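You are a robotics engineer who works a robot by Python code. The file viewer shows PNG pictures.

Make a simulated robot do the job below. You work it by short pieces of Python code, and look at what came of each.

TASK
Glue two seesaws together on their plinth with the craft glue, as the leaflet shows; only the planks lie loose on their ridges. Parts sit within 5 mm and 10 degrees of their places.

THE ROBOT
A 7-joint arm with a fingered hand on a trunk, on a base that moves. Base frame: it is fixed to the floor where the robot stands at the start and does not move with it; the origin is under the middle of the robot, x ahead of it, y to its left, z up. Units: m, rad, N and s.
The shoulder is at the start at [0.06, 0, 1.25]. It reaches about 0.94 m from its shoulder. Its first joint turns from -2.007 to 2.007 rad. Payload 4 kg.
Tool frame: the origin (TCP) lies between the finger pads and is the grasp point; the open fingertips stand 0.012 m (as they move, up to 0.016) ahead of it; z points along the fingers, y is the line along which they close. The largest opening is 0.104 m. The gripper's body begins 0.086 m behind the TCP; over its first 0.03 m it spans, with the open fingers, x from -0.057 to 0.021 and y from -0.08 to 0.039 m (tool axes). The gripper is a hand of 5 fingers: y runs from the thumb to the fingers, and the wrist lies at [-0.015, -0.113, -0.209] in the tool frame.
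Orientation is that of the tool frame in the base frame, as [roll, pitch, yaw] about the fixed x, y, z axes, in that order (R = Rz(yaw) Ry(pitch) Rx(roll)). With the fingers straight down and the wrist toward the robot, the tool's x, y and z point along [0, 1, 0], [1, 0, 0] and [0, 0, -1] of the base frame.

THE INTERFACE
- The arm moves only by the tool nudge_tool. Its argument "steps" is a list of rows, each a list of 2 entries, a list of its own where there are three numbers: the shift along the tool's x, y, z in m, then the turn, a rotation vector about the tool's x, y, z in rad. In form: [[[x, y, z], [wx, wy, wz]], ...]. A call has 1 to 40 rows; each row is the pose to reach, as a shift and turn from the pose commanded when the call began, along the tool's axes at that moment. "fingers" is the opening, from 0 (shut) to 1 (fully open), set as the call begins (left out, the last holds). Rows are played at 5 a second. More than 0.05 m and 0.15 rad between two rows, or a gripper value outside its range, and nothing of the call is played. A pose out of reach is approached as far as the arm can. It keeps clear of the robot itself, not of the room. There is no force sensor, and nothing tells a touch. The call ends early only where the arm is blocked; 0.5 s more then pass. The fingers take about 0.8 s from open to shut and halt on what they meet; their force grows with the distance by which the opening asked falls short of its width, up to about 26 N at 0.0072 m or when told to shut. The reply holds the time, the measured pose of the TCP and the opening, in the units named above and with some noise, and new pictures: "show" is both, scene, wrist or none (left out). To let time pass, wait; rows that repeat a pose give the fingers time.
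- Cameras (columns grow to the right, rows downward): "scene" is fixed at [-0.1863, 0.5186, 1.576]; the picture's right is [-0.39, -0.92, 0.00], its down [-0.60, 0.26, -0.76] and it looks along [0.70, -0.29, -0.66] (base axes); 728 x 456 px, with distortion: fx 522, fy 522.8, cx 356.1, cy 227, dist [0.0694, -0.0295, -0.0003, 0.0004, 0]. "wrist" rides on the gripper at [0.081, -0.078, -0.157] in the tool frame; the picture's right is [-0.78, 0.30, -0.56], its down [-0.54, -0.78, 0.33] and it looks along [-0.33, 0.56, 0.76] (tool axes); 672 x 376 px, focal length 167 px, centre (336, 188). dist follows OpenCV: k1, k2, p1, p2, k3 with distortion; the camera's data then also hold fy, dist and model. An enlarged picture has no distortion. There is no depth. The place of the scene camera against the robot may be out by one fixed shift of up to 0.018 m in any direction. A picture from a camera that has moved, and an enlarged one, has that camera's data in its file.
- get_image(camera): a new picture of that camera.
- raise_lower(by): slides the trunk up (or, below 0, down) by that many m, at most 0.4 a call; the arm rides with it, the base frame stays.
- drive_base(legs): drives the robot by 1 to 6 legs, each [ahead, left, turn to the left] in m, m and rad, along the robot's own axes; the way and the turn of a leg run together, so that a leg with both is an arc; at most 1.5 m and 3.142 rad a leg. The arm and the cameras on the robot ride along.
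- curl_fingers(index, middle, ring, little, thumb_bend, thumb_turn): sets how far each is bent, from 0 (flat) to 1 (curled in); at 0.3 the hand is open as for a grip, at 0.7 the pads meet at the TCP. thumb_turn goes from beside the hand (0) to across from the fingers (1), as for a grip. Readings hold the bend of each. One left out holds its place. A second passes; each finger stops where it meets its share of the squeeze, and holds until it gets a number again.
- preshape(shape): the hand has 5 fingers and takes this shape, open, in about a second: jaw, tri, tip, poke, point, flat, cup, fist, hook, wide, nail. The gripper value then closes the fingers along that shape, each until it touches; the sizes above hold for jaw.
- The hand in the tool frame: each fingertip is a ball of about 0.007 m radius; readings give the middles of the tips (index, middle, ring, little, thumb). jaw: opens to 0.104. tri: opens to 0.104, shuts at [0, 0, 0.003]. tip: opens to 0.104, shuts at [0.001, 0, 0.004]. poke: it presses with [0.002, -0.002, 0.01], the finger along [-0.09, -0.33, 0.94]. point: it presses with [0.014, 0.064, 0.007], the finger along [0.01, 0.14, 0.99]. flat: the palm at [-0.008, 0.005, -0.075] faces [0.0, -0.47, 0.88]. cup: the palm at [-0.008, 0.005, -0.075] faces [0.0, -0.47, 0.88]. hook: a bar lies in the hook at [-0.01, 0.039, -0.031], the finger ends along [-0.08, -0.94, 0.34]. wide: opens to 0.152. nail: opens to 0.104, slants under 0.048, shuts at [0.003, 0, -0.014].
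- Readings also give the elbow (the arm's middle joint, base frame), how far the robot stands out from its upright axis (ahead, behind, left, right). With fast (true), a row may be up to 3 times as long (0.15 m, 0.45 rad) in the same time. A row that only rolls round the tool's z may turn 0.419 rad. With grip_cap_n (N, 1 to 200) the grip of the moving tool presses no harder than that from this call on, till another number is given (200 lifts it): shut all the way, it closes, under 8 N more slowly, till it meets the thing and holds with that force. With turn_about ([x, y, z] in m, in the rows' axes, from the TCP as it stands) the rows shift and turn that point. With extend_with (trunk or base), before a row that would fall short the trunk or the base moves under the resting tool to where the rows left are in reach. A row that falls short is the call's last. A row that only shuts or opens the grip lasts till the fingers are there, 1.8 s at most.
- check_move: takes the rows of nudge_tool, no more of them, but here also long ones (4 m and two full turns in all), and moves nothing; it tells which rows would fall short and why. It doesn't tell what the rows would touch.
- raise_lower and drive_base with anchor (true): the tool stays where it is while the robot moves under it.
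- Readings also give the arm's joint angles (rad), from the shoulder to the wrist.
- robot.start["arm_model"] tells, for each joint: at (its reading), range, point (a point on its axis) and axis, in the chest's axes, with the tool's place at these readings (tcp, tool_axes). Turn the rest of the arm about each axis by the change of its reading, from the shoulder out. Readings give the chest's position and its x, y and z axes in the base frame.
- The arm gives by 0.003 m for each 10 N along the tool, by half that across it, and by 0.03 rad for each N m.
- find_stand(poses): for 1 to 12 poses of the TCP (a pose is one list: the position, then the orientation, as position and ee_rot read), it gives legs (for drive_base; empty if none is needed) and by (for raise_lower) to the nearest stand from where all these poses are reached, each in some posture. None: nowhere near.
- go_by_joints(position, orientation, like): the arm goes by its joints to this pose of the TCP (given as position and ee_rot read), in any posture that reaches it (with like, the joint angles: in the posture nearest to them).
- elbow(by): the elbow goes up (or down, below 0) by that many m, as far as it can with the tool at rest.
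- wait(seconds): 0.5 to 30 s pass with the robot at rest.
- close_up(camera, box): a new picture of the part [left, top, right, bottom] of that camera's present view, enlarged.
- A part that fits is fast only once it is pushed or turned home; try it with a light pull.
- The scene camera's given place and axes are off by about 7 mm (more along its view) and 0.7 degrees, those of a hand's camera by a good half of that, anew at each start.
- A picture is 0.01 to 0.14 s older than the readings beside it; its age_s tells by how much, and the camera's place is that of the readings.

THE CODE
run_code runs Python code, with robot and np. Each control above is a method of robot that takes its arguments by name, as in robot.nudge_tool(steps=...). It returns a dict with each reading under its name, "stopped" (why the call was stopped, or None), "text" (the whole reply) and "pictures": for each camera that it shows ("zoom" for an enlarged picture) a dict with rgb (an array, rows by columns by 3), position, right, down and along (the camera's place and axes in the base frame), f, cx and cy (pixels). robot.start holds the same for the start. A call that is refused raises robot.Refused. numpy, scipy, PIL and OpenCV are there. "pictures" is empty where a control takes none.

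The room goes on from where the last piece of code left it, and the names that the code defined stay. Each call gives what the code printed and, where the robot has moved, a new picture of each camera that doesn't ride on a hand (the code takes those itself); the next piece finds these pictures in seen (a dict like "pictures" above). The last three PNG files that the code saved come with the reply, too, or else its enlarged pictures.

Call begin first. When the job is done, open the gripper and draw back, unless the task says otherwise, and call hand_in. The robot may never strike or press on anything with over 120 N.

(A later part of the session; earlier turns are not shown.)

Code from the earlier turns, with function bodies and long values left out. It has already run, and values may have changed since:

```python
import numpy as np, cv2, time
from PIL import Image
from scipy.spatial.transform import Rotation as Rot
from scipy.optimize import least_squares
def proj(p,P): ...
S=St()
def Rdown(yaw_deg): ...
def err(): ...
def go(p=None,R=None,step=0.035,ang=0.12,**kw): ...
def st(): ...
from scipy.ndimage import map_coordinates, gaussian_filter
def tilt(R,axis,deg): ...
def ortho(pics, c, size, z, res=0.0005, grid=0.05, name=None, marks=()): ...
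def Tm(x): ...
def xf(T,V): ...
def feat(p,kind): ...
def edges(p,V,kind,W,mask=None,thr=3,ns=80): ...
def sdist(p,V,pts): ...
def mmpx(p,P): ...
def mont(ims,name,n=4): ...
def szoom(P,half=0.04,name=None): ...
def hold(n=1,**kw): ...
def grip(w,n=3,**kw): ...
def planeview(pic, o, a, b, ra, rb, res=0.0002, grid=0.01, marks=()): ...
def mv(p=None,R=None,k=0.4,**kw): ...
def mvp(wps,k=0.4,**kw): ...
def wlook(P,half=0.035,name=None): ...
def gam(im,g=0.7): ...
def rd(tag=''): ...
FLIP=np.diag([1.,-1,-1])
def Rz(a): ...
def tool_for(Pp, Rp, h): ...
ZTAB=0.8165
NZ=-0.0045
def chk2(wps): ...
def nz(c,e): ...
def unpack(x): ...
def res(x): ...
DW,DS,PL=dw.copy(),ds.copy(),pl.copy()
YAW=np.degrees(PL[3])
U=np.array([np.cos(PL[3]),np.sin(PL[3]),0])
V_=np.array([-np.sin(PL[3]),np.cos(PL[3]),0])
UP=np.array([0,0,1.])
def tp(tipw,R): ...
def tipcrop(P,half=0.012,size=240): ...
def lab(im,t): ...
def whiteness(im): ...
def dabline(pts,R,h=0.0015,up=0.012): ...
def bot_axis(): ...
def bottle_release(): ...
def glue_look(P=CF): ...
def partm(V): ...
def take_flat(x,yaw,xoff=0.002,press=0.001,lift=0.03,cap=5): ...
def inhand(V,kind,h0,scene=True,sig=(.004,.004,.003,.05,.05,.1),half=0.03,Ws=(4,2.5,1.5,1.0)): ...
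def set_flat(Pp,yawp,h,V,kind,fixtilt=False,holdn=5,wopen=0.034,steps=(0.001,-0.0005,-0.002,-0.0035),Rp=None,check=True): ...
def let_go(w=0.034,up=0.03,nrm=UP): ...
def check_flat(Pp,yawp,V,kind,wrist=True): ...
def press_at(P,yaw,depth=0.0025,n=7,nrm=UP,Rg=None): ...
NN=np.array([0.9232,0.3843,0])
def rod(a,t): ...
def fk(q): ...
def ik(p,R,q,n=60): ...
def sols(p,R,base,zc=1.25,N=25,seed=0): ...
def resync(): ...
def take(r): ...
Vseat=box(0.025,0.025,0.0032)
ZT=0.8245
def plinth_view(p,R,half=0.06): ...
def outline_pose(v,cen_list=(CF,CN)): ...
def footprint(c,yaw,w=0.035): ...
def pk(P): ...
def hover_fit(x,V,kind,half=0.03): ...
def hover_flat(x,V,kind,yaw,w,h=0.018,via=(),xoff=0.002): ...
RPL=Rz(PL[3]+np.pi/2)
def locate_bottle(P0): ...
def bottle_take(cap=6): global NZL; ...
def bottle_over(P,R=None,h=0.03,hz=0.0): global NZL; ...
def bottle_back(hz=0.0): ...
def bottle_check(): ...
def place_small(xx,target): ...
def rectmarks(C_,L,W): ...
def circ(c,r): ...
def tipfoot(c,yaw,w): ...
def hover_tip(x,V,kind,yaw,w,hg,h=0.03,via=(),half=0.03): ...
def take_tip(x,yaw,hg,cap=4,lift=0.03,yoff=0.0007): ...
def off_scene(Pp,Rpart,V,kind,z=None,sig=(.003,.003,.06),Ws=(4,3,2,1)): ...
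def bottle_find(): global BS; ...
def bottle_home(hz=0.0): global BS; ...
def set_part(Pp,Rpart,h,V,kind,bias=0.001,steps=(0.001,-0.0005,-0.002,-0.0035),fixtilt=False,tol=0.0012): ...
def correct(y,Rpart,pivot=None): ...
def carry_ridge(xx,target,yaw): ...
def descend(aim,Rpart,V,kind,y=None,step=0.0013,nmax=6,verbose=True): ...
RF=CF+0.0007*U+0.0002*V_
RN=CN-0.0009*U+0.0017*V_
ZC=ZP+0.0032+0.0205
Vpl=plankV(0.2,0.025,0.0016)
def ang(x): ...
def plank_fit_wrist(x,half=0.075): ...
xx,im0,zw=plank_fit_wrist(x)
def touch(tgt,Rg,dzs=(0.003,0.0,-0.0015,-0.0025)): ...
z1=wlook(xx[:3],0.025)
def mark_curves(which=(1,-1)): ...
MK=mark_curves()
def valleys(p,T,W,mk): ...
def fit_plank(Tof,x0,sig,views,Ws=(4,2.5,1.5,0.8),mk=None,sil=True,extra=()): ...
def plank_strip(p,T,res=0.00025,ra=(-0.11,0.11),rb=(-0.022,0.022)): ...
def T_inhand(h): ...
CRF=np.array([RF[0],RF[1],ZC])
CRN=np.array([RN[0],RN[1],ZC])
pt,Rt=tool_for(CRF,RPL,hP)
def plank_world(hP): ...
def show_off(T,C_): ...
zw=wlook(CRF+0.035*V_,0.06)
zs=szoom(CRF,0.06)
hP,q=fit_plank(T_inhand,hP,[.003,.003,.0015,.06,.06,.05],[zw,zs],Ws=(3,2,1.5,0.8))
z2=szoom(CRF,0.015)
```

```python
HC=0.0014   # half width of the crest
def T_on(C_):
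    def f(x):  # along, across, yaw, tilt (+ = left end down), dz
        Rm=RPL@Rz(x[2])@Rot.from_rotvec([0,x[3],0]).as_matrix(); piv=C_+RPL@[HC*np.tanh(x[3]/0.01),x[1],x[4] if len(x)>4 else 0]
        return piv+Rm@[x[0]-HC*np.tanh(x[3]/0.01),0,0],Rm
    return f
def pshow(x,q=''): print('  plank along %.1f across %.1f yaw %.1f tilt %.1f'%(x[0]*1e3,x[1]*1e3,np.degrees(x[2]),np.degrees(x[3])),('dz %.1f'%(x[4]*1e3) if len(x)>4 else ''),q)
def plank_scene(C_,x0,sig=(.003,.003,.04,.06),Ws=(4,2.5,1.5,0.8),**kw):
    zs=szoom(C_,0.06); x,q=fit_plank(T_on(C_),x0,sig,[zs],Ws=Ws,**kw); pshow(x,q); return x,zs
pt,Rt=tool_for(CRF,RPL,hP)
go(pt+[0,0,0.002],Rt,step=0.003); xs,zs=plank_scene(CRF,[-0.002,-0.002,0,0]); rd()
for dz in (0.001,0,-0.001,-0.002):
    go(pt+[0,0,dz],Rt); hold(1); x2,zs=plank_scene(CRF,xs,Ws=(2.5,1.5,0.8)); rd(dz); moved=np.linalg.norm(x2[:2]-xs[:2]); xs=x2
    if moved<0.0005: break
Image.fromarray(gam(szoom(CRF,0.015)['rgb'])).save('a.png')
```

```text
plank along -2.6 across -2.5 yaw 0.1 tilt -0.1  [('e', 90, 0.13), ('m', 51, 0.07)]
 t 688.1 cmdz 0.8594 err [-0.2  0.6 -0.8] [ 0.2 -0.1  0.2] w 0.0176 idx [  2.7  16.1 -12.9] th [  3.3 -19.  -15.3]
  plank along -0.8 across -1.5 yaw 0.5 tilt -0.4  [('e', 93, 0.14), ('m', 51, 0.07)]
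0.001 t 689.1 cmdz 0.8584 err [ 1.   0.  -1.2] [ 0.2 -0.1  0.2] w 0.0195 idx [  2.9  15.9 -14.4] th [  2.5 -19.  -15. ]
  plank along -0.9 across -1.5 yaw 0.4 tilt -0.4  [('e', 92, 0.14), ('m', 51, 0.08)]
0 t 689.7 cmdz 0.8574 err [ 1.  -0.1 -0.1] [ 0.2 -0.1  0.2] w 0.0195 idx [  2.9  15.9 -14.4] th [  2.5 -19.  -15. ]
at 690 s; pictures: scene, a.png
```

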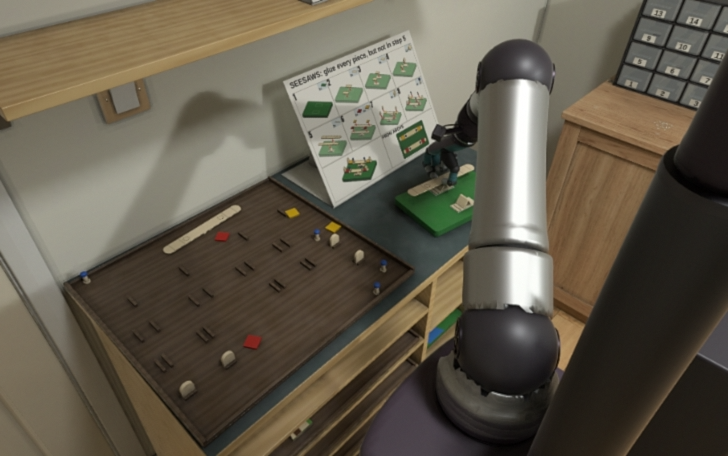

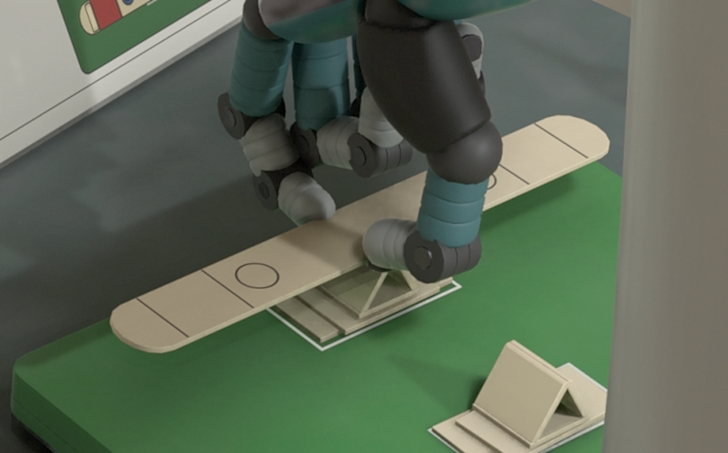

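```python
go(pt+[0,0,-0.001],Rt); hold(1); xs,zs=plank_scene(CRF,xs,Ws=(2.5,1.5,0.8)); rd()
```

```text
plank along -0.4 across -1.4 yaw 0.5 tilt -0.4  [('e', 91, 0.16), ('m', 51, 0.05)]
 t 690.3 cmdz 0.8564 err [1.  0.1 0. ] [ 0.2 -0.1  0.2] w 0.0196 idx [  2.9  15.9 -14.4] th [  2.5 -19.  -15. ]
at 690 s; pictures: scene, 1005_zoom.png
```

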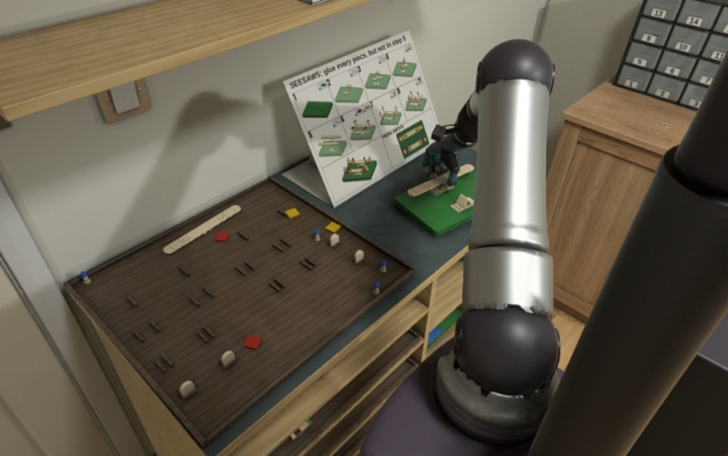

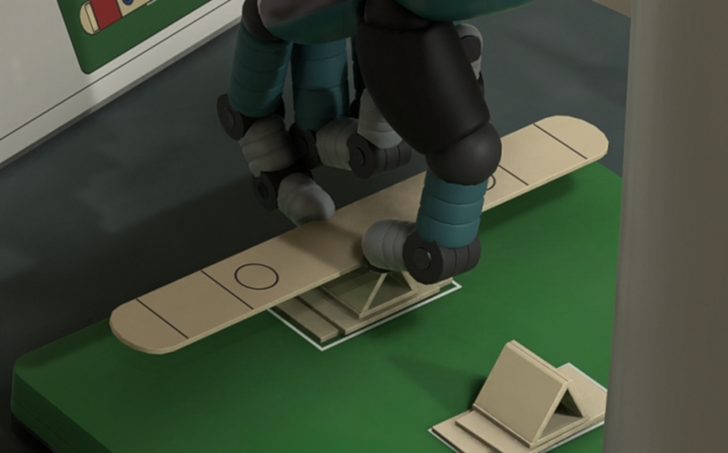

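```python
for dz in (-0.002,-0.003):
    go(pt+[0,0,dz],Rt); hold(1); x2,zs=plank_scene(CRF,xs,Ws=(2.5,1.5,0.8)); rd(dz); dt=abs(x2[3]-xs[3]); xs=x2
    if dt>np.radians(0.4) or err()[0][2]>1.5: break
Image.fromarray(gam(szoom(CRF,0.015)['rgb'])).save('a.png')
```

```text
plank along -0.8 across -0.8 yaw 1.1 tilt 0.6  [('e', 6, 0.16), ('m', 7, 0.53)]
-0.002 t 691.4 cmdz 0.8554 err [ 1.   0.4 -0.2] [ 0.2 -0.1  0.2] w 0.0188 idx [  2.9  15.9 -14.4] th [  2.5 -19.  -15. ]
at 691 s; pictures: scene, a.png
```

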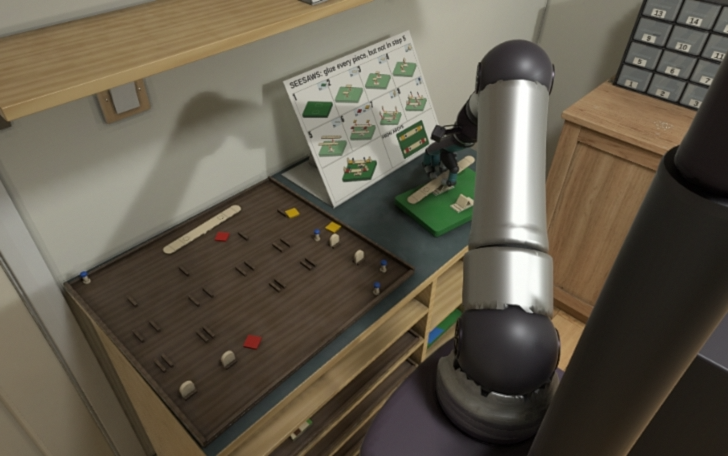

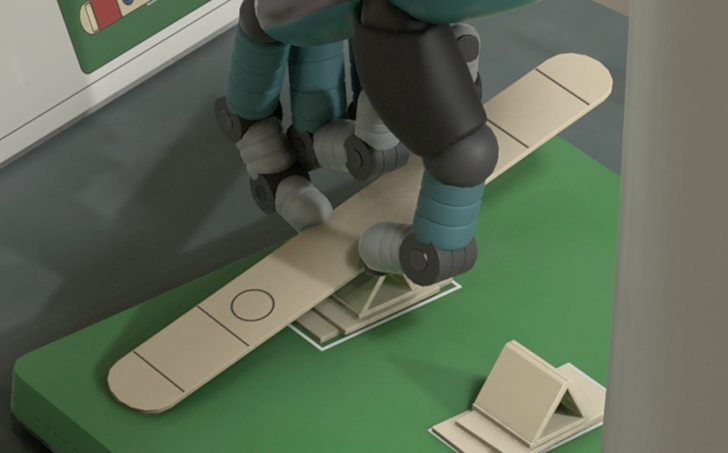

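```python
def plank_find(C_,x0=None,**kw):
    zs=szoom(C_,0.06); best=None
    for t in (-13.5,-9,-4.5,0,4.5,9,13.5):
        T=T_on(C_)([0 if x0 is None else x0[0],0 if x0 is None else x0[1],0 if x0 is None else x0[2],np.radians(t)])
        o,m=valleys(zs,T,3,MK); sc_=len(o)
        if best is None or sc_>best[0]: best=(sc_,t)
    xi=[0,0,0,np.radians(best[1])] if x0 is None else [*x0[:3],np.radians(best[1])]
    x,q=fit_plank(T_on(C_),xi,(.003,.003,.05,.08),[zs],Ws=(8,6,4,2.5,1.5,0.8),**kw); pshow(x,q); return x,zs
xs,zs=plank_find(CRF)
grip(0.034,2); xs,zs=plank_find(CRF)
mv(S.p+[0,0,0.05],step=0.01); xs,zs=plank_find(CRF)
zw=wlook(CRF+0.02*V_,0.08)
xF,q=fit_plank(T_on(CRF),[*xs,0],(.003,.003,.05,.08,.001),[zs,zw]); pshow(xF,q)
mont([gam(zw['rgb']),gam(szoom(CRF,0.015)['rgb'])],'m.png',2)
```

```text
plank along -0.1 across -1.9 yaw -0.0 tilt 14.8  [('e', 88, 0.28), ('m', 50, 0.06)]
  plank along 0.3 across -0.2 yaw 0.3 tilt 14.2  [('e', 89, 0.1), ('m', 48, 0.1)]
  plank along 0.2 across -0.1 yaw 0.1 tilt -1.9  [('e', 115, 0.1), ('m', 68, 0.11)]
  plank along 1.7 across 1.3 yaw 0.2 tilt -2.1 dz 1.4 [('e', 112, 0.1), ('e', 19, 0.41), ('m', 68, 0.1), ('m', 22, 0.52)]
at 697 s; pictures: scene, m.png
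```

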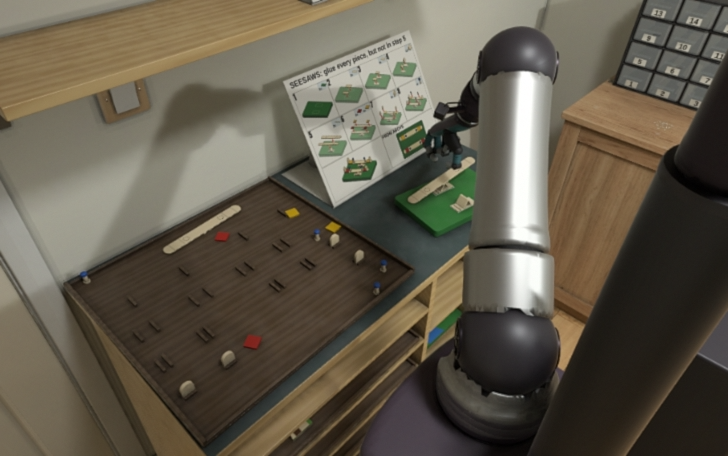

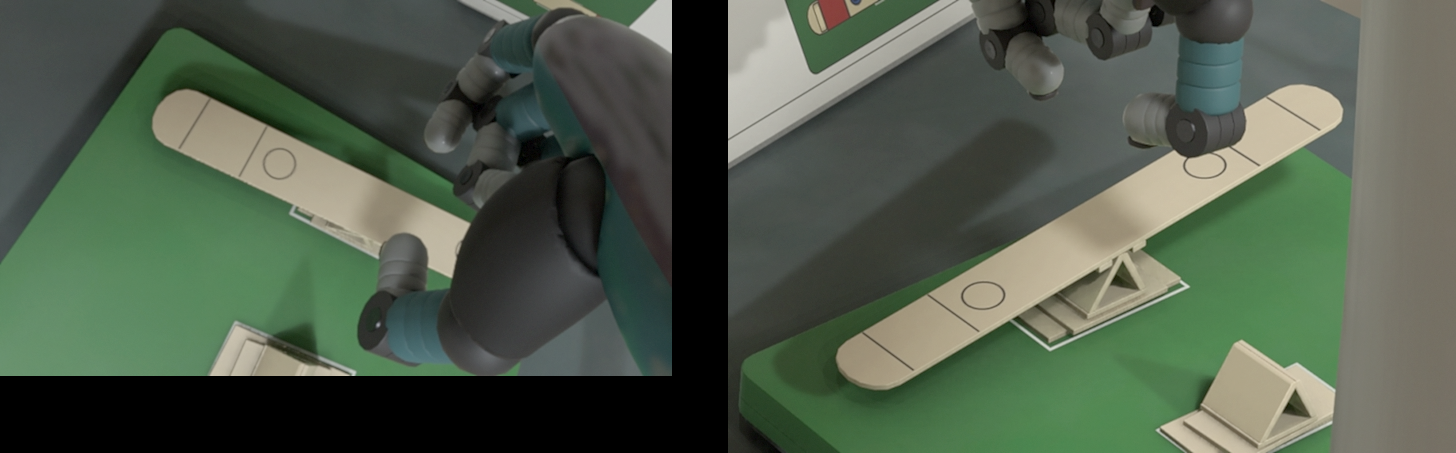

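```python
mv([0.6,0.05,0.96],Rdown(YAW))
for i in range(5):
    r=robot.wait(seconds=1.0); print(r['clock'],end=''); xs,zs=plank_find(CRF)
Image.fromarray(gam(szoom(CRF,0.015)['rgb'])).save('a.png')
```

```text
699.4  plank along 0.1 across -0.2 yaw -0.1 tilt -8.0  [('e', 116, 0.1), ('m', 68, 0.09)]
701.4  plank along 0.3 across -0.2 yaw 0.2 tilt 6.1  [('e', 113, 0.1), ('m', 68, 0.09)]
703.4  plank along 0.3 across -0.2 yaw 0.4 tilt 12.3  [('e', 112, 0.09), ('m', 68, 0.1)]
705.3  plank along 0.3 across -0.2 yaw 0.2 tilt 5.1  [('e', 114, 0.1), ('m', 68, 0.09)]
707.2  plank along 0.1 across -0.2 yaw -0.1 tilt -6.9  [('e', 116, 0.11), ('m', 68, 0.1)]
at 707 s; pictures: scene, a.png
```

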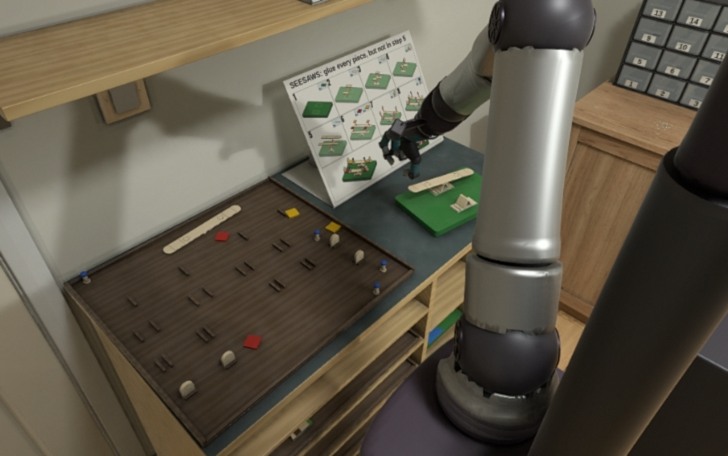

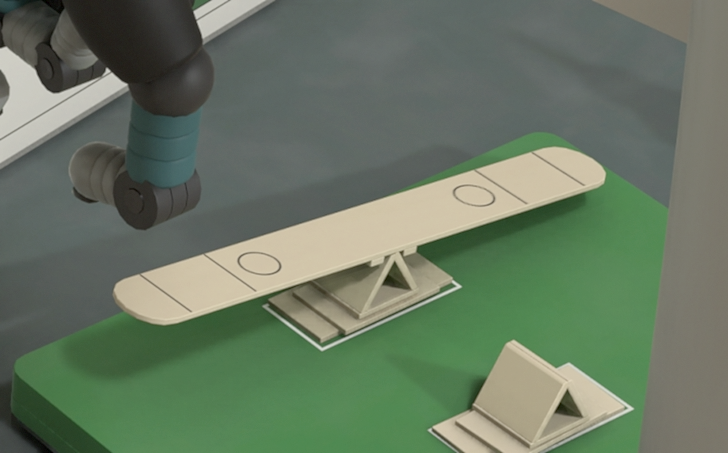

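```python
x=np.array([0.6995,0.4205,ZT,0,0,np.radians(-31.7+90)]); yS=ang(x)-90
via=[([0.6,0.25,0.94],Rdown(0))]
print(chk2(via+[(x[:3]+[0,0,0.07],Rdown(yS)),(x[:3],Rdown(yS))]))
xx,im0=hover_flat(x,Vseat,'red',yS,0.034,via=via); st()
zw=wlook(xx[:3],0.07)
o=ortho([zw],xx[:2],(0.14,0.14),ZT+0.004,0.0003,grid=0.02,marks=footprint(xx[:3],ang(xx)-90,0.034))
mont([im0,o],'m.png')
```

```text
every row is in reach
fit [0.6971 0.4185 0.8245] 58.3 [(51, 0.13)] moved [-2.4 -2. ]
t 711.1 p [0.7002, 0.419, 0.8374] w 0.0345 err mm [ 1.1  0.1 -0.4] deg [ 0.2   0.06 -0.09] 
  q [-0.597, 1.312, -1.037, 1.173, 0.611, 0.693, 0.824] elbow [0.2672, 0.4737, 1.173] trunk [-0.664, 0.326] base [0.024, 0.1715, 0.388]
at 712 s; pictures: scene, m.png
```

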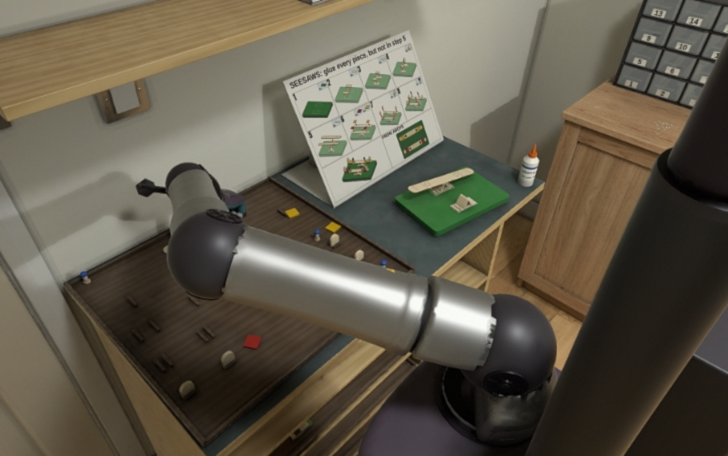

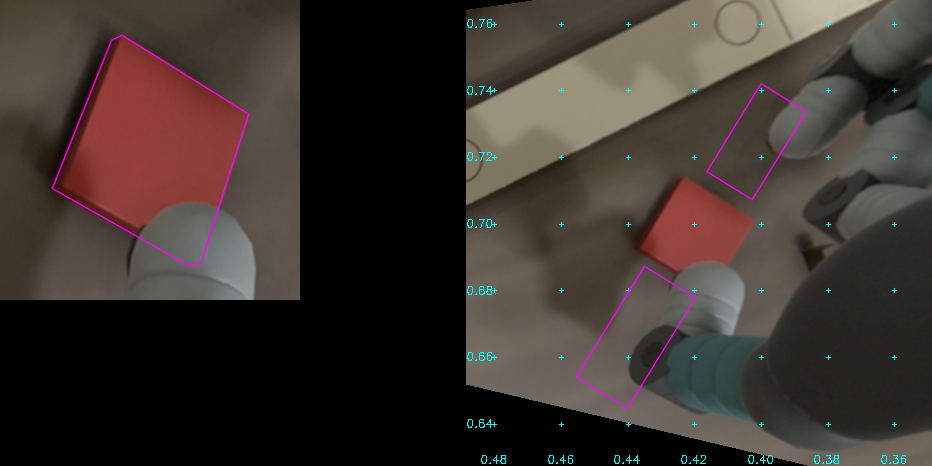

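```python
take_flat(xx,ang(xx)-90,press=0.0012,cap=4); assert S.r['gripper_width']>0.014
STG1=np.array([0.535,0.075,ZTAB]); STG2=np.array([0.635,0.105,ZTAB])
def stage_flat(V,kind,target,via):
    mvp([(S.p+[0,0,0.06],S.R)]+via+[(target+[0,0,0.06],Rdown(YAW)),(target+[0,0,0.012],Rdown(YAW),0.018)],step=0.045,ang=0.14); mv()
    h,ims=inhand(V,kind,[0.002,0.002,0.0045,0,0,0],sig=(.003,.003,.001,.08,.08,.1))
    pt,Rt=set_flat(target,YAW+90,h,V,kind,holdn=1,check=False,steps=(0.001,-0.001,-0.0025,-0.004)); let_go(up=0.05)
    y,im=off_scene(target,RPL,V,kind); return np.array([*(target+RPL@[y[0],y[1],0]),0,0,PL[3]+np.pi/2+y[2]]),ims+[im]
XS={}
XS['red1'],ims=stage_flat(Vseat,'red',STG1,[([0.6,0.25,0.93],Rdown(0))])
xs,zs=plank_find(CRF)
mont(ims,'m.png')
```

```text
down t 712.7 cmdz 0.8188 err [0.4 0.3 1. ] [-0.1 -0.2 -0.2] w 0.0345 idx [  2.2  24.  -13.3] th [  2.3 -25.4 -14.8]
shut t 714.6 cmdz 0.8188 err [1.7 0.5 1.4] [-0.1 -0.2 -0.2] w 0.0192 idx [  4.3  17.2 -12.9] th [  3.  -19.2 -14.6]
up t 716.1 cmdz 0.8488 err [0.8 0.2 1.8] [-0.1 -0.2 -0.2] w 0.0188 idx [  4.3  17.2 -12.9] th [  3.  -19.2 -14.6]
in hand [3.6 1.  4.7] [-1.2  6.3 -0.1] [(65, 0.16), (60, 0.22)]
0.001 t 723.3 cmdz 0.8128 err [ 0.2 -1.6  2.4] [ 0.1 -0.   0.3] w 0.0184 idx [  3.1  16.3 -13. ] th [  3.  -19.2 -14.6]
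  off along,across [-2.6 -2.2] 0.3 [(80, 0.17)]
  plank along 0.1 across -0.3 yaw -1.1 tilt 12.3  [('m', 12, 0.04)]
at 728 s; pictures: scene, m.png
```

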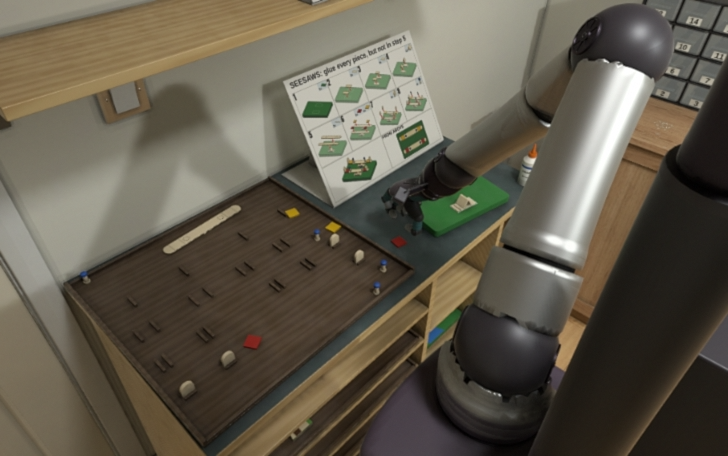

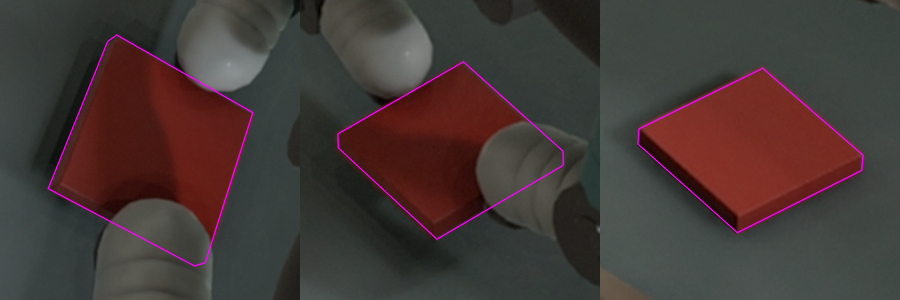

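```python
mv([0.58,0.2,0.94],Rdown(15),step=0.045); robot.preshape(shape='poke')
x=np.array([0.740,0.450,ZT+0.0016,0,0,np.radians(115.9)]); nP=np.array([np.cos(x[5]-np.pi/2),np.sin(x[5]-np.pi/2),0]); tP=np.array([np.cos(x[5]),np.sin(x[5]),0])
Rg=tilt(Rdown(25.9),tP,-18); print(Rg[:,2])
A=np.array([*x[:2],ZT])+0.021*nP
w=[(A-0.05*nP+[0,0,0.09],Rg),(A-0.01*nP+[0,0,0.04],Rg,0.025)]; print(chk2(w+[(A+[0,0,0.011],Rg)]))
mvp(w,step=0.045,ang=0.14); mv(); st()
xx,im0,zw=plank_fit_wrist(x)
o=planeview(zw,np.array([*xx[:2],ZT+0.01]),-tP,-nP,(-0.11,0.04),(-0.07,0.05),0.0002,grid=0.01)
mont([o,im0],'m.png')
```

```text
[ 0.278   0.135  -0.9511]
every row is in reach
t 736.4 p [0.7504, 0.455, 0.8635] w 0.0 err mm [ 0.2  0.  -0.4] deg [-0.1   0.07 -0.05] 
  q [0.272, 1.035, 0.342, 1.333, 0.326, -0.152, -0.653] elbow [0.38, 0.2256, 1.2633] trunk [-0.665, 0.325] base [0.024, 0.1715, 0.388]
[0.743  0.4516 0.8261] 116.35893381566214 [(60, 0.2)] [3.  1.6]
at 737 s; pictures: scene, m.png
```

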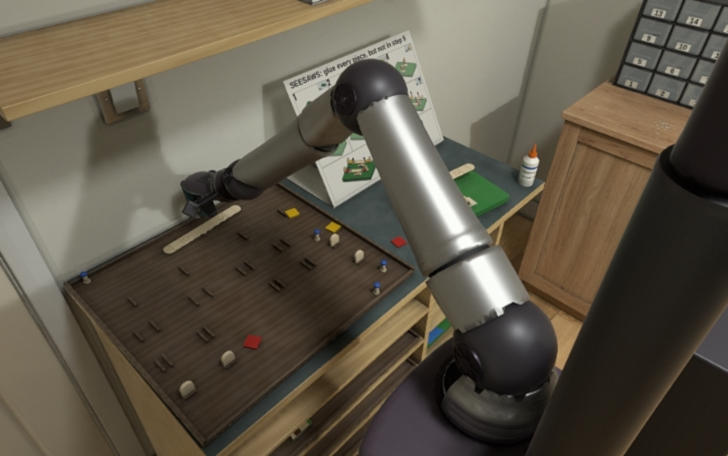

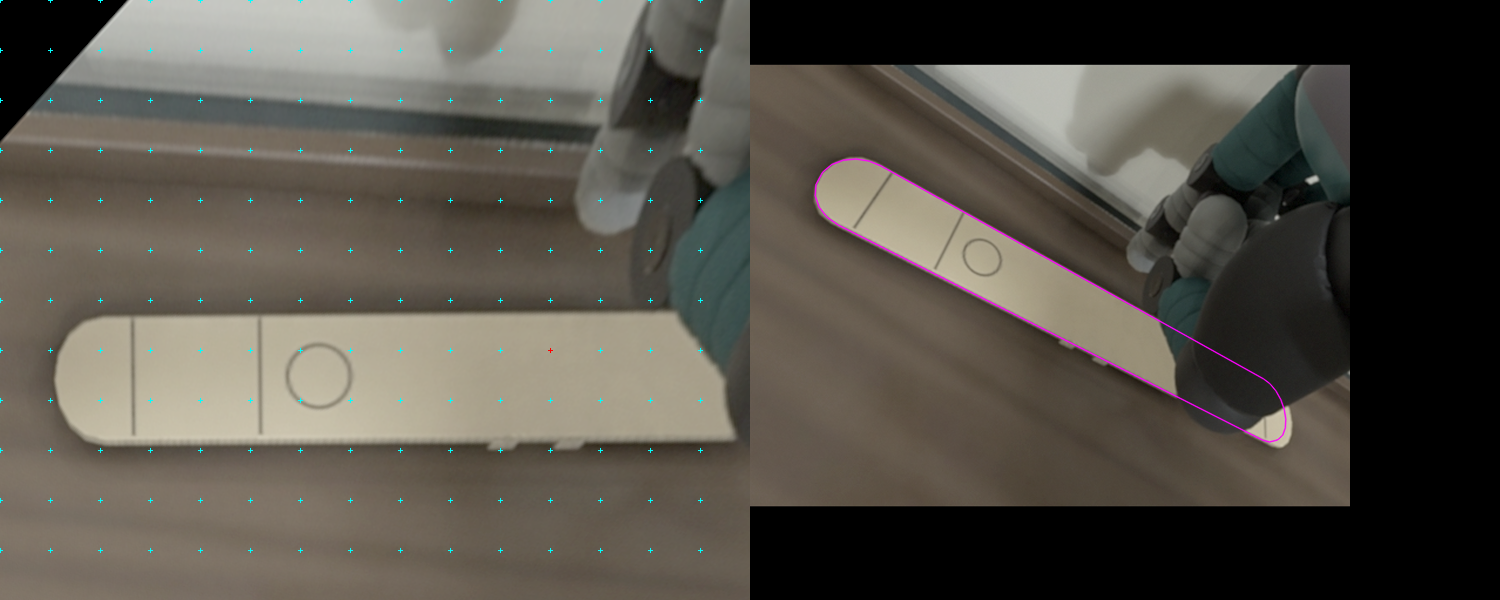

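```python
A=np.array([*xx[:2],ZT])+0.023*nP-0.002*tP
go(A+[0,0,0.03],step=0.02)
for dz in (0.014,0.012,0.0108):
    go(A+[0,0,dz],step=0.008); rd(dz)
    if err()[0][2]>1.5: break
z1=wlook(xx[:3],0.04)
go(S.p-0.02*nP,step=0.005); rd('push'); z2=wlook(xx[:3]-0.015*nP,0.07)
mont([gam(z1['rgb']),gam(z2['rgb'])],'m.png')
```

```text
0.014 t 738.9 cmdz 0.8385 err [1.1 0.8 0.2] [-0.2  0.1  0.1] w 0.0 idx [ 2.1 -0.7  3.2] th [  6.2  -2.4 -40.9]
0.012 t 739.7 cmdz 0.8365 err [-0.8 -0.2 -0.5] [-0.2  0.  -0.2] w 0.0 idx [ 2.1 -0.7  3.2] th [  6.2  -2.4 -40.9]
0.0108 t 740.4 cmdz 0.8353 err [-0.2  0.2  1.1] [-0.1  0.1  0. ] w 0.0 idx [ 2.1 -0.7  3.2] th [  6.2  -2.4 -40.9]
push t 741.5 cmdz 0.8353 err [ 0.7 -0.3 -0.6] [-0.1 -0.1 -0.1] w 0.0 idx [2.2 0.7 2.6] th [  6.2  -2.4 -40.9]
at 742 s; pictures: scene, m.png
```

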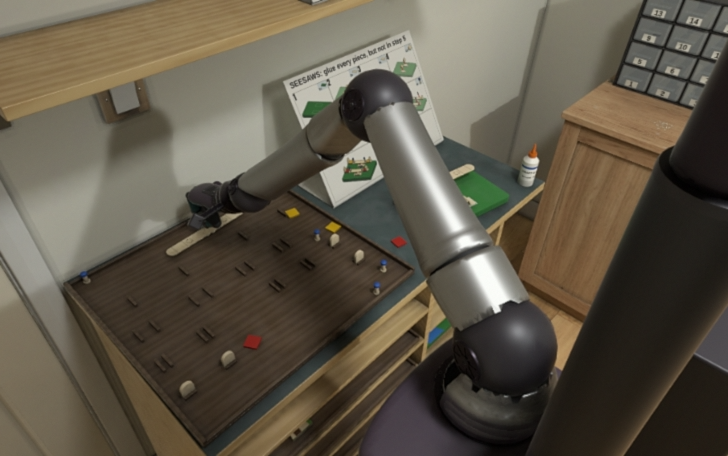

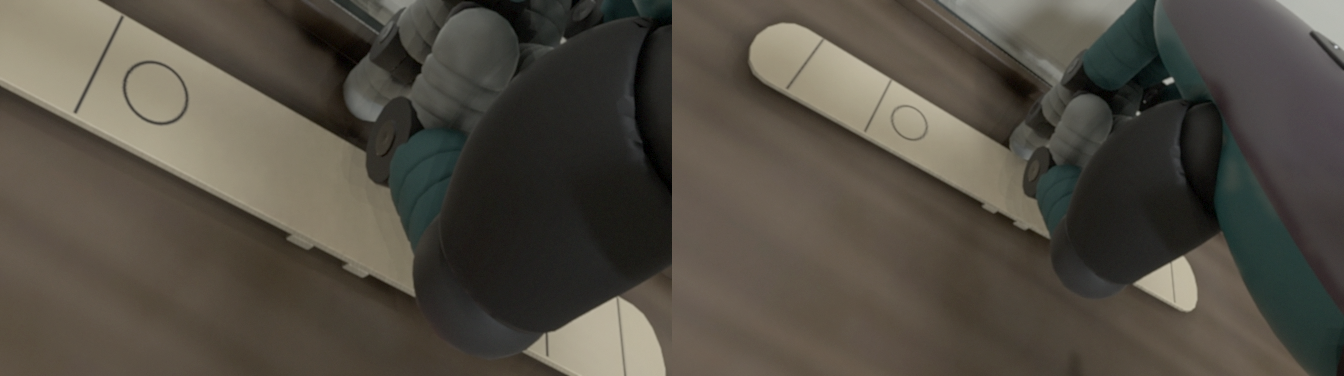

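```python
go(S.p-0.021*nP,step=0.005); rd('push')
mvp([(S.p+0.003*nP+[0,0,0.004],S.R,0.004),(S.p-0.02*nP+[0,0,0.05],S.R)])
x=xx.copy(); x[:3]-=0.035*nP
mv(x[:3]-0.04*nP+[0,0,0.08],Rdown(25.9)); robot.preshape(shape='nail'); grip(0.035,1)
zw=wlook(x[:3],0.09)
xx,q=fit_plank(Tm,x,[.006,.006,0,0,0,.08],[zw],Ws=(10,8,6,4,2.5,1.5,0.8)); print(xx[:3],ang(xx),q,NN@xx[:3])
tP=np.array([np.cos(xx[5]),np.sin(xx[5]),0])
o=ortho([zw],xx[:2],(0.17,0.22),ZT+0.008,0.0003,grid=0.02,marks=footprint(xx[:3]+0.007*tP,ang(xx)-90,0.035))
mont([o],'m.png')
```

```text
push t 743.4 cmdz 0.8353 err [-0.8  0.   1.6] [-0.1 -0.1 -0.1] w 0.0 idx [2.2 0.7 2.6] th [  6.2  -2.4 -40.9]
[0.7117 0.4371 0.8261] 113.65525288657204 [('e', 104, 0.12), ('m', 61, 0.25)] 0.8250430932922934
at 749 s; pictures: scene, m.png
```

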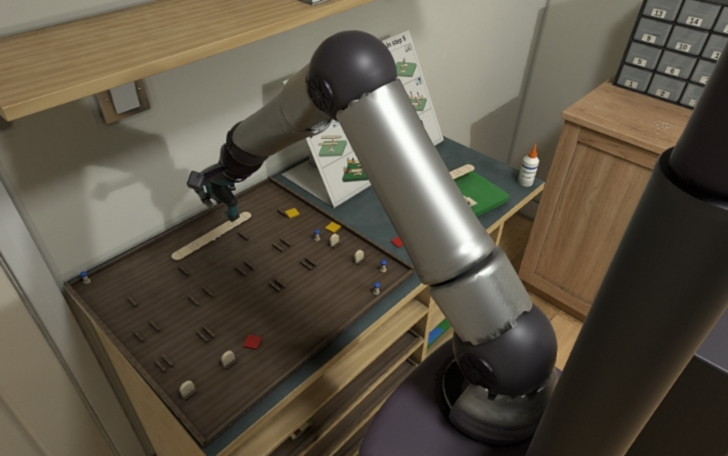

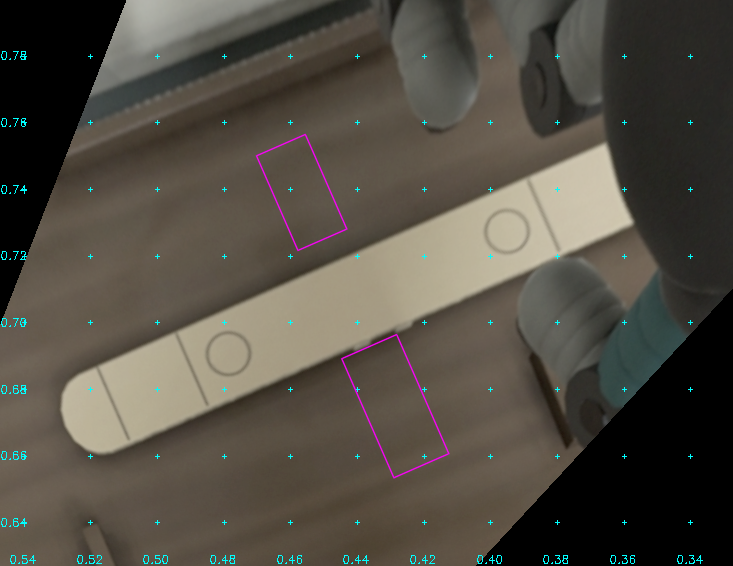

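```python
Rg=Rdown(ang(xx)-90); tgt=np.array([*xx[:2],ZT])-Rg@np.array([-0.005,0,NZ])
mv(tgt+[0,0,0.02],Rg,step=0.025); mv()
zw=wlook(xx[:3]+0.03*tP,0.06)
xx,q=fit_plank(Tm,xx,[.004,.004,0,0,0,.04],[zw]); print(xx[:3],ang(xx),q)
xf_=xx.copy(); xf_[2]=ZT
take_flat(xf_,ang(xx)-90,xoff=-0.005,press=0.001,lift=0.02,cap=4); assert S.r['gripper_width']>0.014
hP=np.array([-0.005,0.001,0.0062,0,0,0.0]); pt,Rt=tool_for(CRN,RPL,hP)
mvp([(S.p-0.02*nP+[0,0,0.09],S.R),([0.55,0.15,0.935],Rdown(YAW)),(pt+[0,0,0.07],Rt),(pt+[0,0,0.012],Rt,0.015)],step=0.035,ang=0.1); mv(); st()
zw=wlook(CRN+0.035*V_,0.06); zs=szoom(CRN,0.06)
hP,q=fit_plank(T_inhand,hP,[.004,.004,.0015,.12,.08,.05],[zw,zs],Ws=(6,4,2.5,1.5,0.8)); print((hP[:3]*1000).round(1),np.degrees(hP[3:]).round(1),q)
mont([plank_strip(v,T_inhand(hP)) for v in (zw,zs)],'m.png',1)
```

```text
[0.7129 0.4367 0.8261] 113.9572415071251 [('e', 69, 0.16), ('m', 34, 0.13)]
down t 752.8 cmdz 0.8190 err [ 0.4 -0.9  0.5] [-0.3 -0.2 -0.1] w 0.0353 idx [  1.3  24.6 -14.1] th [  1.3 -25.  -15. ]
shut t 754.0 cmdz 0.8190 err [ 0.1 -1.1  0.7] [-0.3 -0.2 -0.1] w 0.021 idx [  2.7  16.2 -14.1] th [  2.1 -18.7 -15. ]
up t 755.1 cmdz 0.8390 err [-1.5 -0.7 -1.2] [-0.3 -0.2 -0.1] w 0.0194 idx [  2.7  16.2 -14.1] th [  2.4 -18.4 -15.4]
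t 761.6 p [0.5667, -0.1034, 0.8694] w 0.0184 err mm [-0.3 -0.1 -0.7] deg [-0.05 -0.08  0.02] 
  q [1.374, 0.84, 0.384, 1.555, 0.565, 0.454, -1.443] elbow [0.2243, -0.0274, 1.3165] trunk [-0.665, 0.325] base [0.024, 0.1715, 0.388]
[-4.3 -1.2  6.4] [-4.1  6.8  0.6] [('e', 67, 0.11), ('e', 29, 0.25), ('m', 34, 0.11), ('m', 32, 0.37)]
at 762 s; pictures: scene, m.png
```

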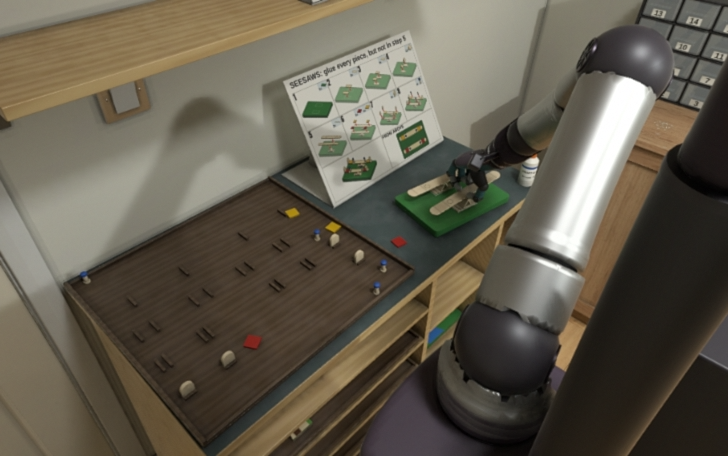

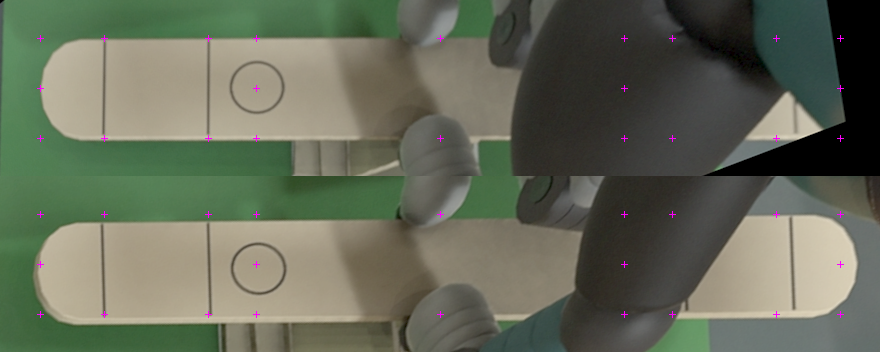

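```python
def refit_inhand(h0,views,tilts=(-4,0,4,8)):
    best=None
    for t in tilts:
        hh=np.array(h0,float); hh[4]+=np.radians(t)
        hh,q=fit_plank(T_inhand,hh,[.004,.004,.0015,.12,.08,.05],views,Ws=(6,3,1.5,0.8)); sc_=sum(a[1] for a in q if a[0]=='m')
        if best is None or sc_>best[0]: best=(sc_,hh,q)
    hh,q=best[1:]; print((hh[:3]*1000).round(1),np.degrees(hh[3:]).round(1),q); return hh
hP=refit_inhand(hP,[zw,zs],(-2,2,4,7))
mont([plank_strip(v,T_inhand(hP)) for v in (zw,zs)],'m.png',1); Image.fromarray(gam(zs['rgb'])).save('a.png')
```

```text
[-4.1  1.2  8.4] [-1.3  8.5 -0.4] [('e', 9, 0.3), ('e', 77, 0.12), ('m', 33, 0.24), ('m', 42, 0.05)]
at 762 s; pictures: m.png, a.png
```

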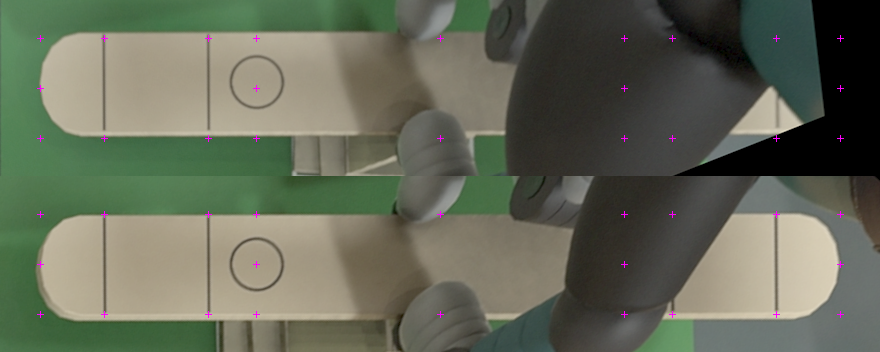

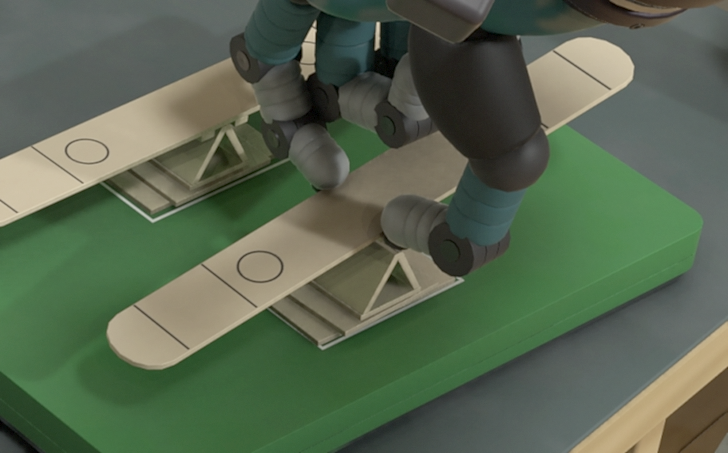

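```python
hP=np.array([-0.0042,0.0,0.0074,np.radians(-2.5),np.radians(8.3),np.radians(0)])
pt,Rt=tool_for(CRN,RPL,hP); mv(pt+[0,0,0.005],Rt,step=0.008,ang=0.06); mv()
zw=wlook(CRN+0.035*V_,0.06); 
hW,q=fit_plank(T_inhand,hP,[.003,.003,.0005,.06,.06,.05],[zw],Ws=(4,2,1.5,0.8)); print((hW[:3]*1000).round(1),np.degrees(hW[3:]).round(1),q); show_off(T_inhand(hW),CRN)
xs,zs=plank_scene(CRN,[-0.005,-0.005,0,0],Ws=(6,4,2.5,1.5,0.8))
xf1,_=plank_find(CRF)
```

```text
[-4.2 -0.8  7.5] [-3.4  7.   0.6] [('e', 65, 0.07), ('m', 34, 0.08)]
plank vs crest mm [0.1 0.4 5.7] roll,tilt,yaw [-0.8 -1.4  0.6]
  plank along -6.1 across -3.8 yaw -0.4 tilt 0.4  [('e', 87, 0.09), ('m', 47, 0.12)]
  plank along 0.2 across -0.2 yaw 0.2 tilt 0.2  [('e', 70, 0.11), ('m', 41, 0.11)]
at 763 s; pictures: scene, 1089_zoom.png, 1090_zoom.png, 1091_zoom.png
```

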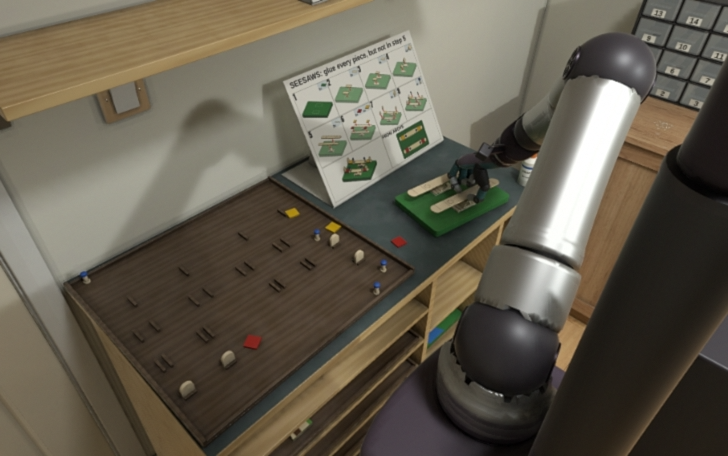

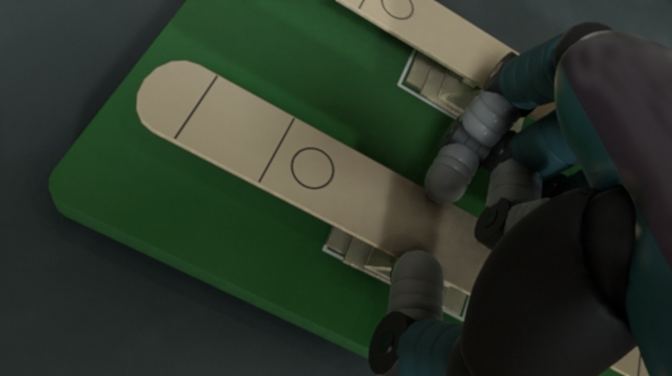

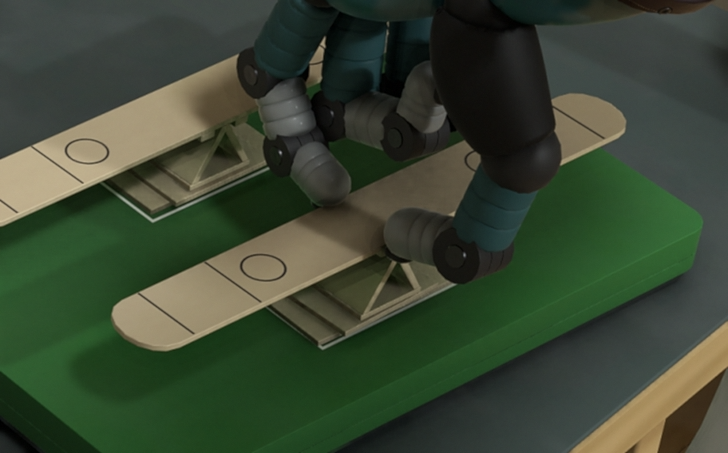

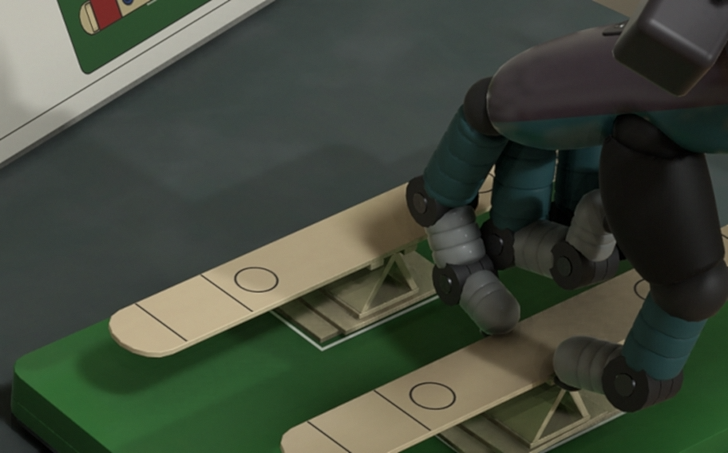

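```python
def lower_plank(C_,xs,first=0.003,step=0.0007,nmax=10):
    go(S.p-UP*first,step=0.003); hold(1)
    xs,zs=plank_find(C_,x0=[xs[0]+first,xs[1]+0.85*first,xs[2]]); t0=xs[3]
    for i in range(nmax):
        go(S.p-UP*step); hold(1); xs,zs=plank_find(C_,x0=xs); 
        if abs(xs[3]-t0)>np.radians(1.2) or err()[0][2]>2.5: break
    rd(); return xs
go(S.p+0.0015*U)
xs=lower_plank(CRN,xs-[0,0.0015,0,0])
Image.fromarray(gam(szoom(CRN,0.015)['rgb'])).save('a.png')
```

```text
plank along -3.5 across -3.1 yaw -0.2 tilt 0.2  [('e', 87, 0.08), ('m', 46, 0.1)]
  plank along -3.5 across -3.1 yaw -0.2 tilt 0.2  [('e', 87, 0.09), ('m', 47, 0.11)]
  plank along -2.8 across -2.3 yaw -0.2 tilt 0.1  [('e', 87, 0.11), ('m', 47, 0.09)]
  plank along -1.2 across -0.8 yaw -0.4 tilt 0.0  [('e', 82, 0.35), ('m', 47, 0.26)]
  plank along -1.4 across -1.2 yaw -0.3 tilt -0.1  [('e', 84, 0.37), ('m', 47, 0.19)]
  plank along -1.2 across -1.4 yaw -0.3 tilt 0.0  [('e', 86, 0.36), ('m', 47, 0.17)]
  plank along -1.1 across -1.5 yaw -0.3 tilt 0.1  [('e', 88, 0.35), ('m', 46, 0.13)]
  plank along -1.2 across -1.5 yaw -0.3 tilt 0.1  [('e', 87, 0.37), ('m', 47, 0.16)]
  plank along -0.9 across -1.4 yaw -0.3 tilt 0.4  [('e', 88, 0.35), ('m', 45, 0.19)]
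  plank along -0.9 across -1.4 yaw -0.2 tilt 0.4  [('e', 88, 0.34), ('m', 45, 0.21)]
 t 771.2 cmdz 0.8551 err [1.3 0.4 3.5] [-0.1 -0.1  0. ] w 0.0188 idx [  3.2  15.7 -13.6] th [  2.1 -18.9 -14.5]
at 771 s; pictures: scene, a.png
```

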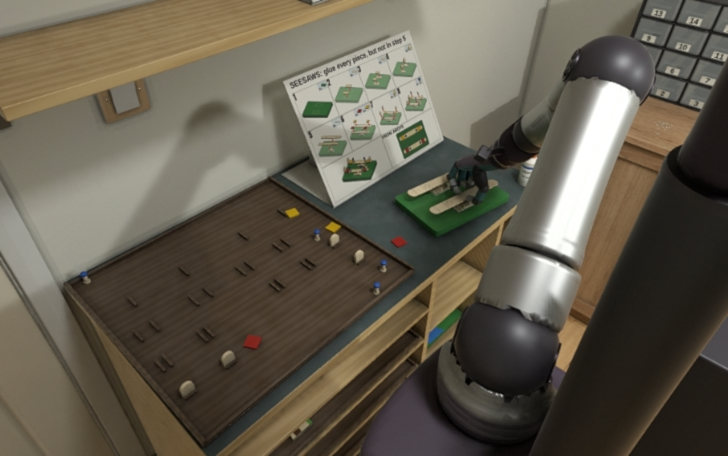

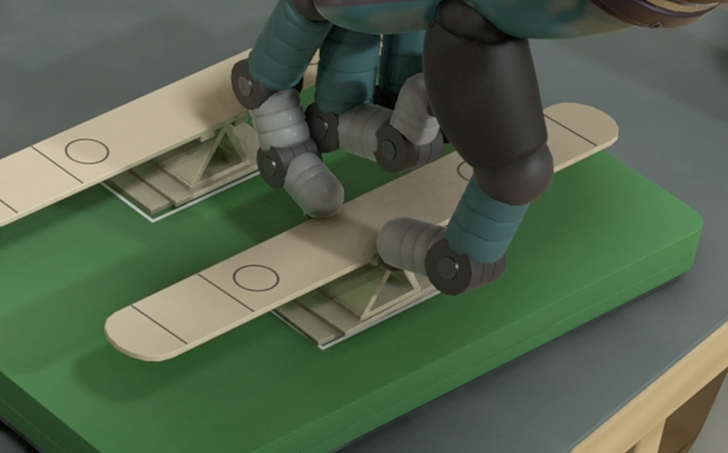

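```python
go(S.p+UP*0.0028); grip(0.033,2); mv(S.p+[0,0,0.05],step=0.01)
mv([0.6,0.06,0.96],Rdown(YAW))
for i in range(2):
    S.r=robot.wait(seconds=1.0); print(S.r['clock'],end=''); xN,zs=plank_find(CRN)
xF,_=plank_find(CRF)
Image.fromarray(gam(szoom((CRN+CRF)/2,0.06)['rgb'])).save('a.png')
```

```text
777.7  plank along 1.6 across 1.2 yaw 0.9 tilt 16.3  [('m', 4, 0.16)]
778.7  plank along 1.6 across 1.3 yaw 0.9 tilt 16.3  [('m', 4, 0.14)]
  plank along 0.2 across -0.1 yaw 0.1 tilt 0.1  [('e', 115, 0.09), ('m', 68, 0.1)]
at 779 s; pictures: scene, a.png
```

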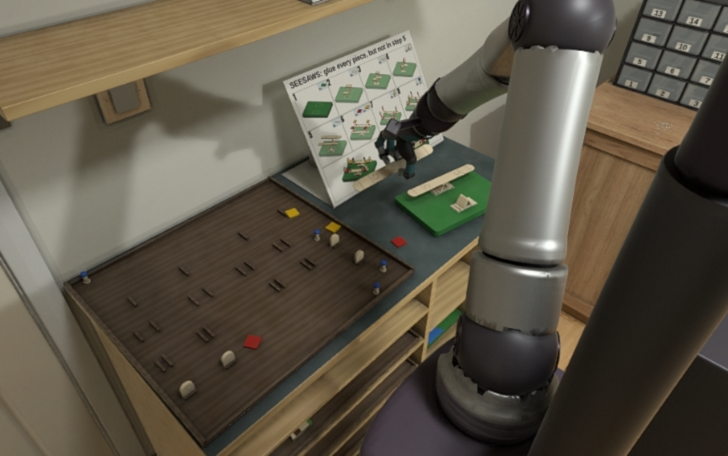

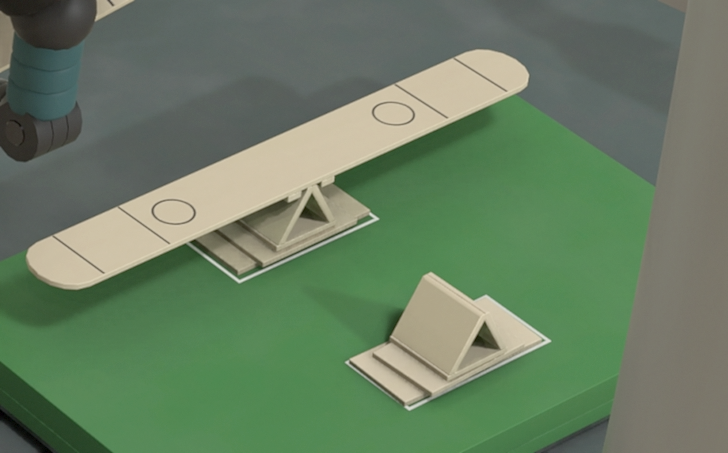

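```python
rd(); print(S.r['fingertips'],S.r['bend'])
zw=wlook(S.p+[0,0,0.007],0.03); zs=szoom(S.p+[0,0,0.007],0.02)
mont([gam(zw['rgb']),gam(zs['rgb'])],'m.png',2)
hh=refit_inhand([-0.004,0,0.007,0,0,0],[wlook(S.p+0.035*V_,0.06)],(-8,0,8))
```

```text
t 778.7 cmdz 0.9605 err [-0.2  0.7  1. ] [ 0.3 -0.2 -0. ] w 0.0332 idx [  1.3  24.1 -14.6] th [  0.5 -25.1 -14.8]
[[0.0013, 0.0241, -0.0146], [-0.0095, -0.0039, -0.0468], [-0.025, -0.0073, -0.0551], [-0.0363, -0.0082, -0.0627], [0.0005, -0.0251, -0.0148]] [0.69, 0.93, 0.95, 0.96, 0.5, 1.0]
[-4.6 -6.7  6.8] [-8.1 10.2 -1.7] [('e', 39, 0.11), ('m', 35, 0.14)]
at 779 s; pictures: m.png
```

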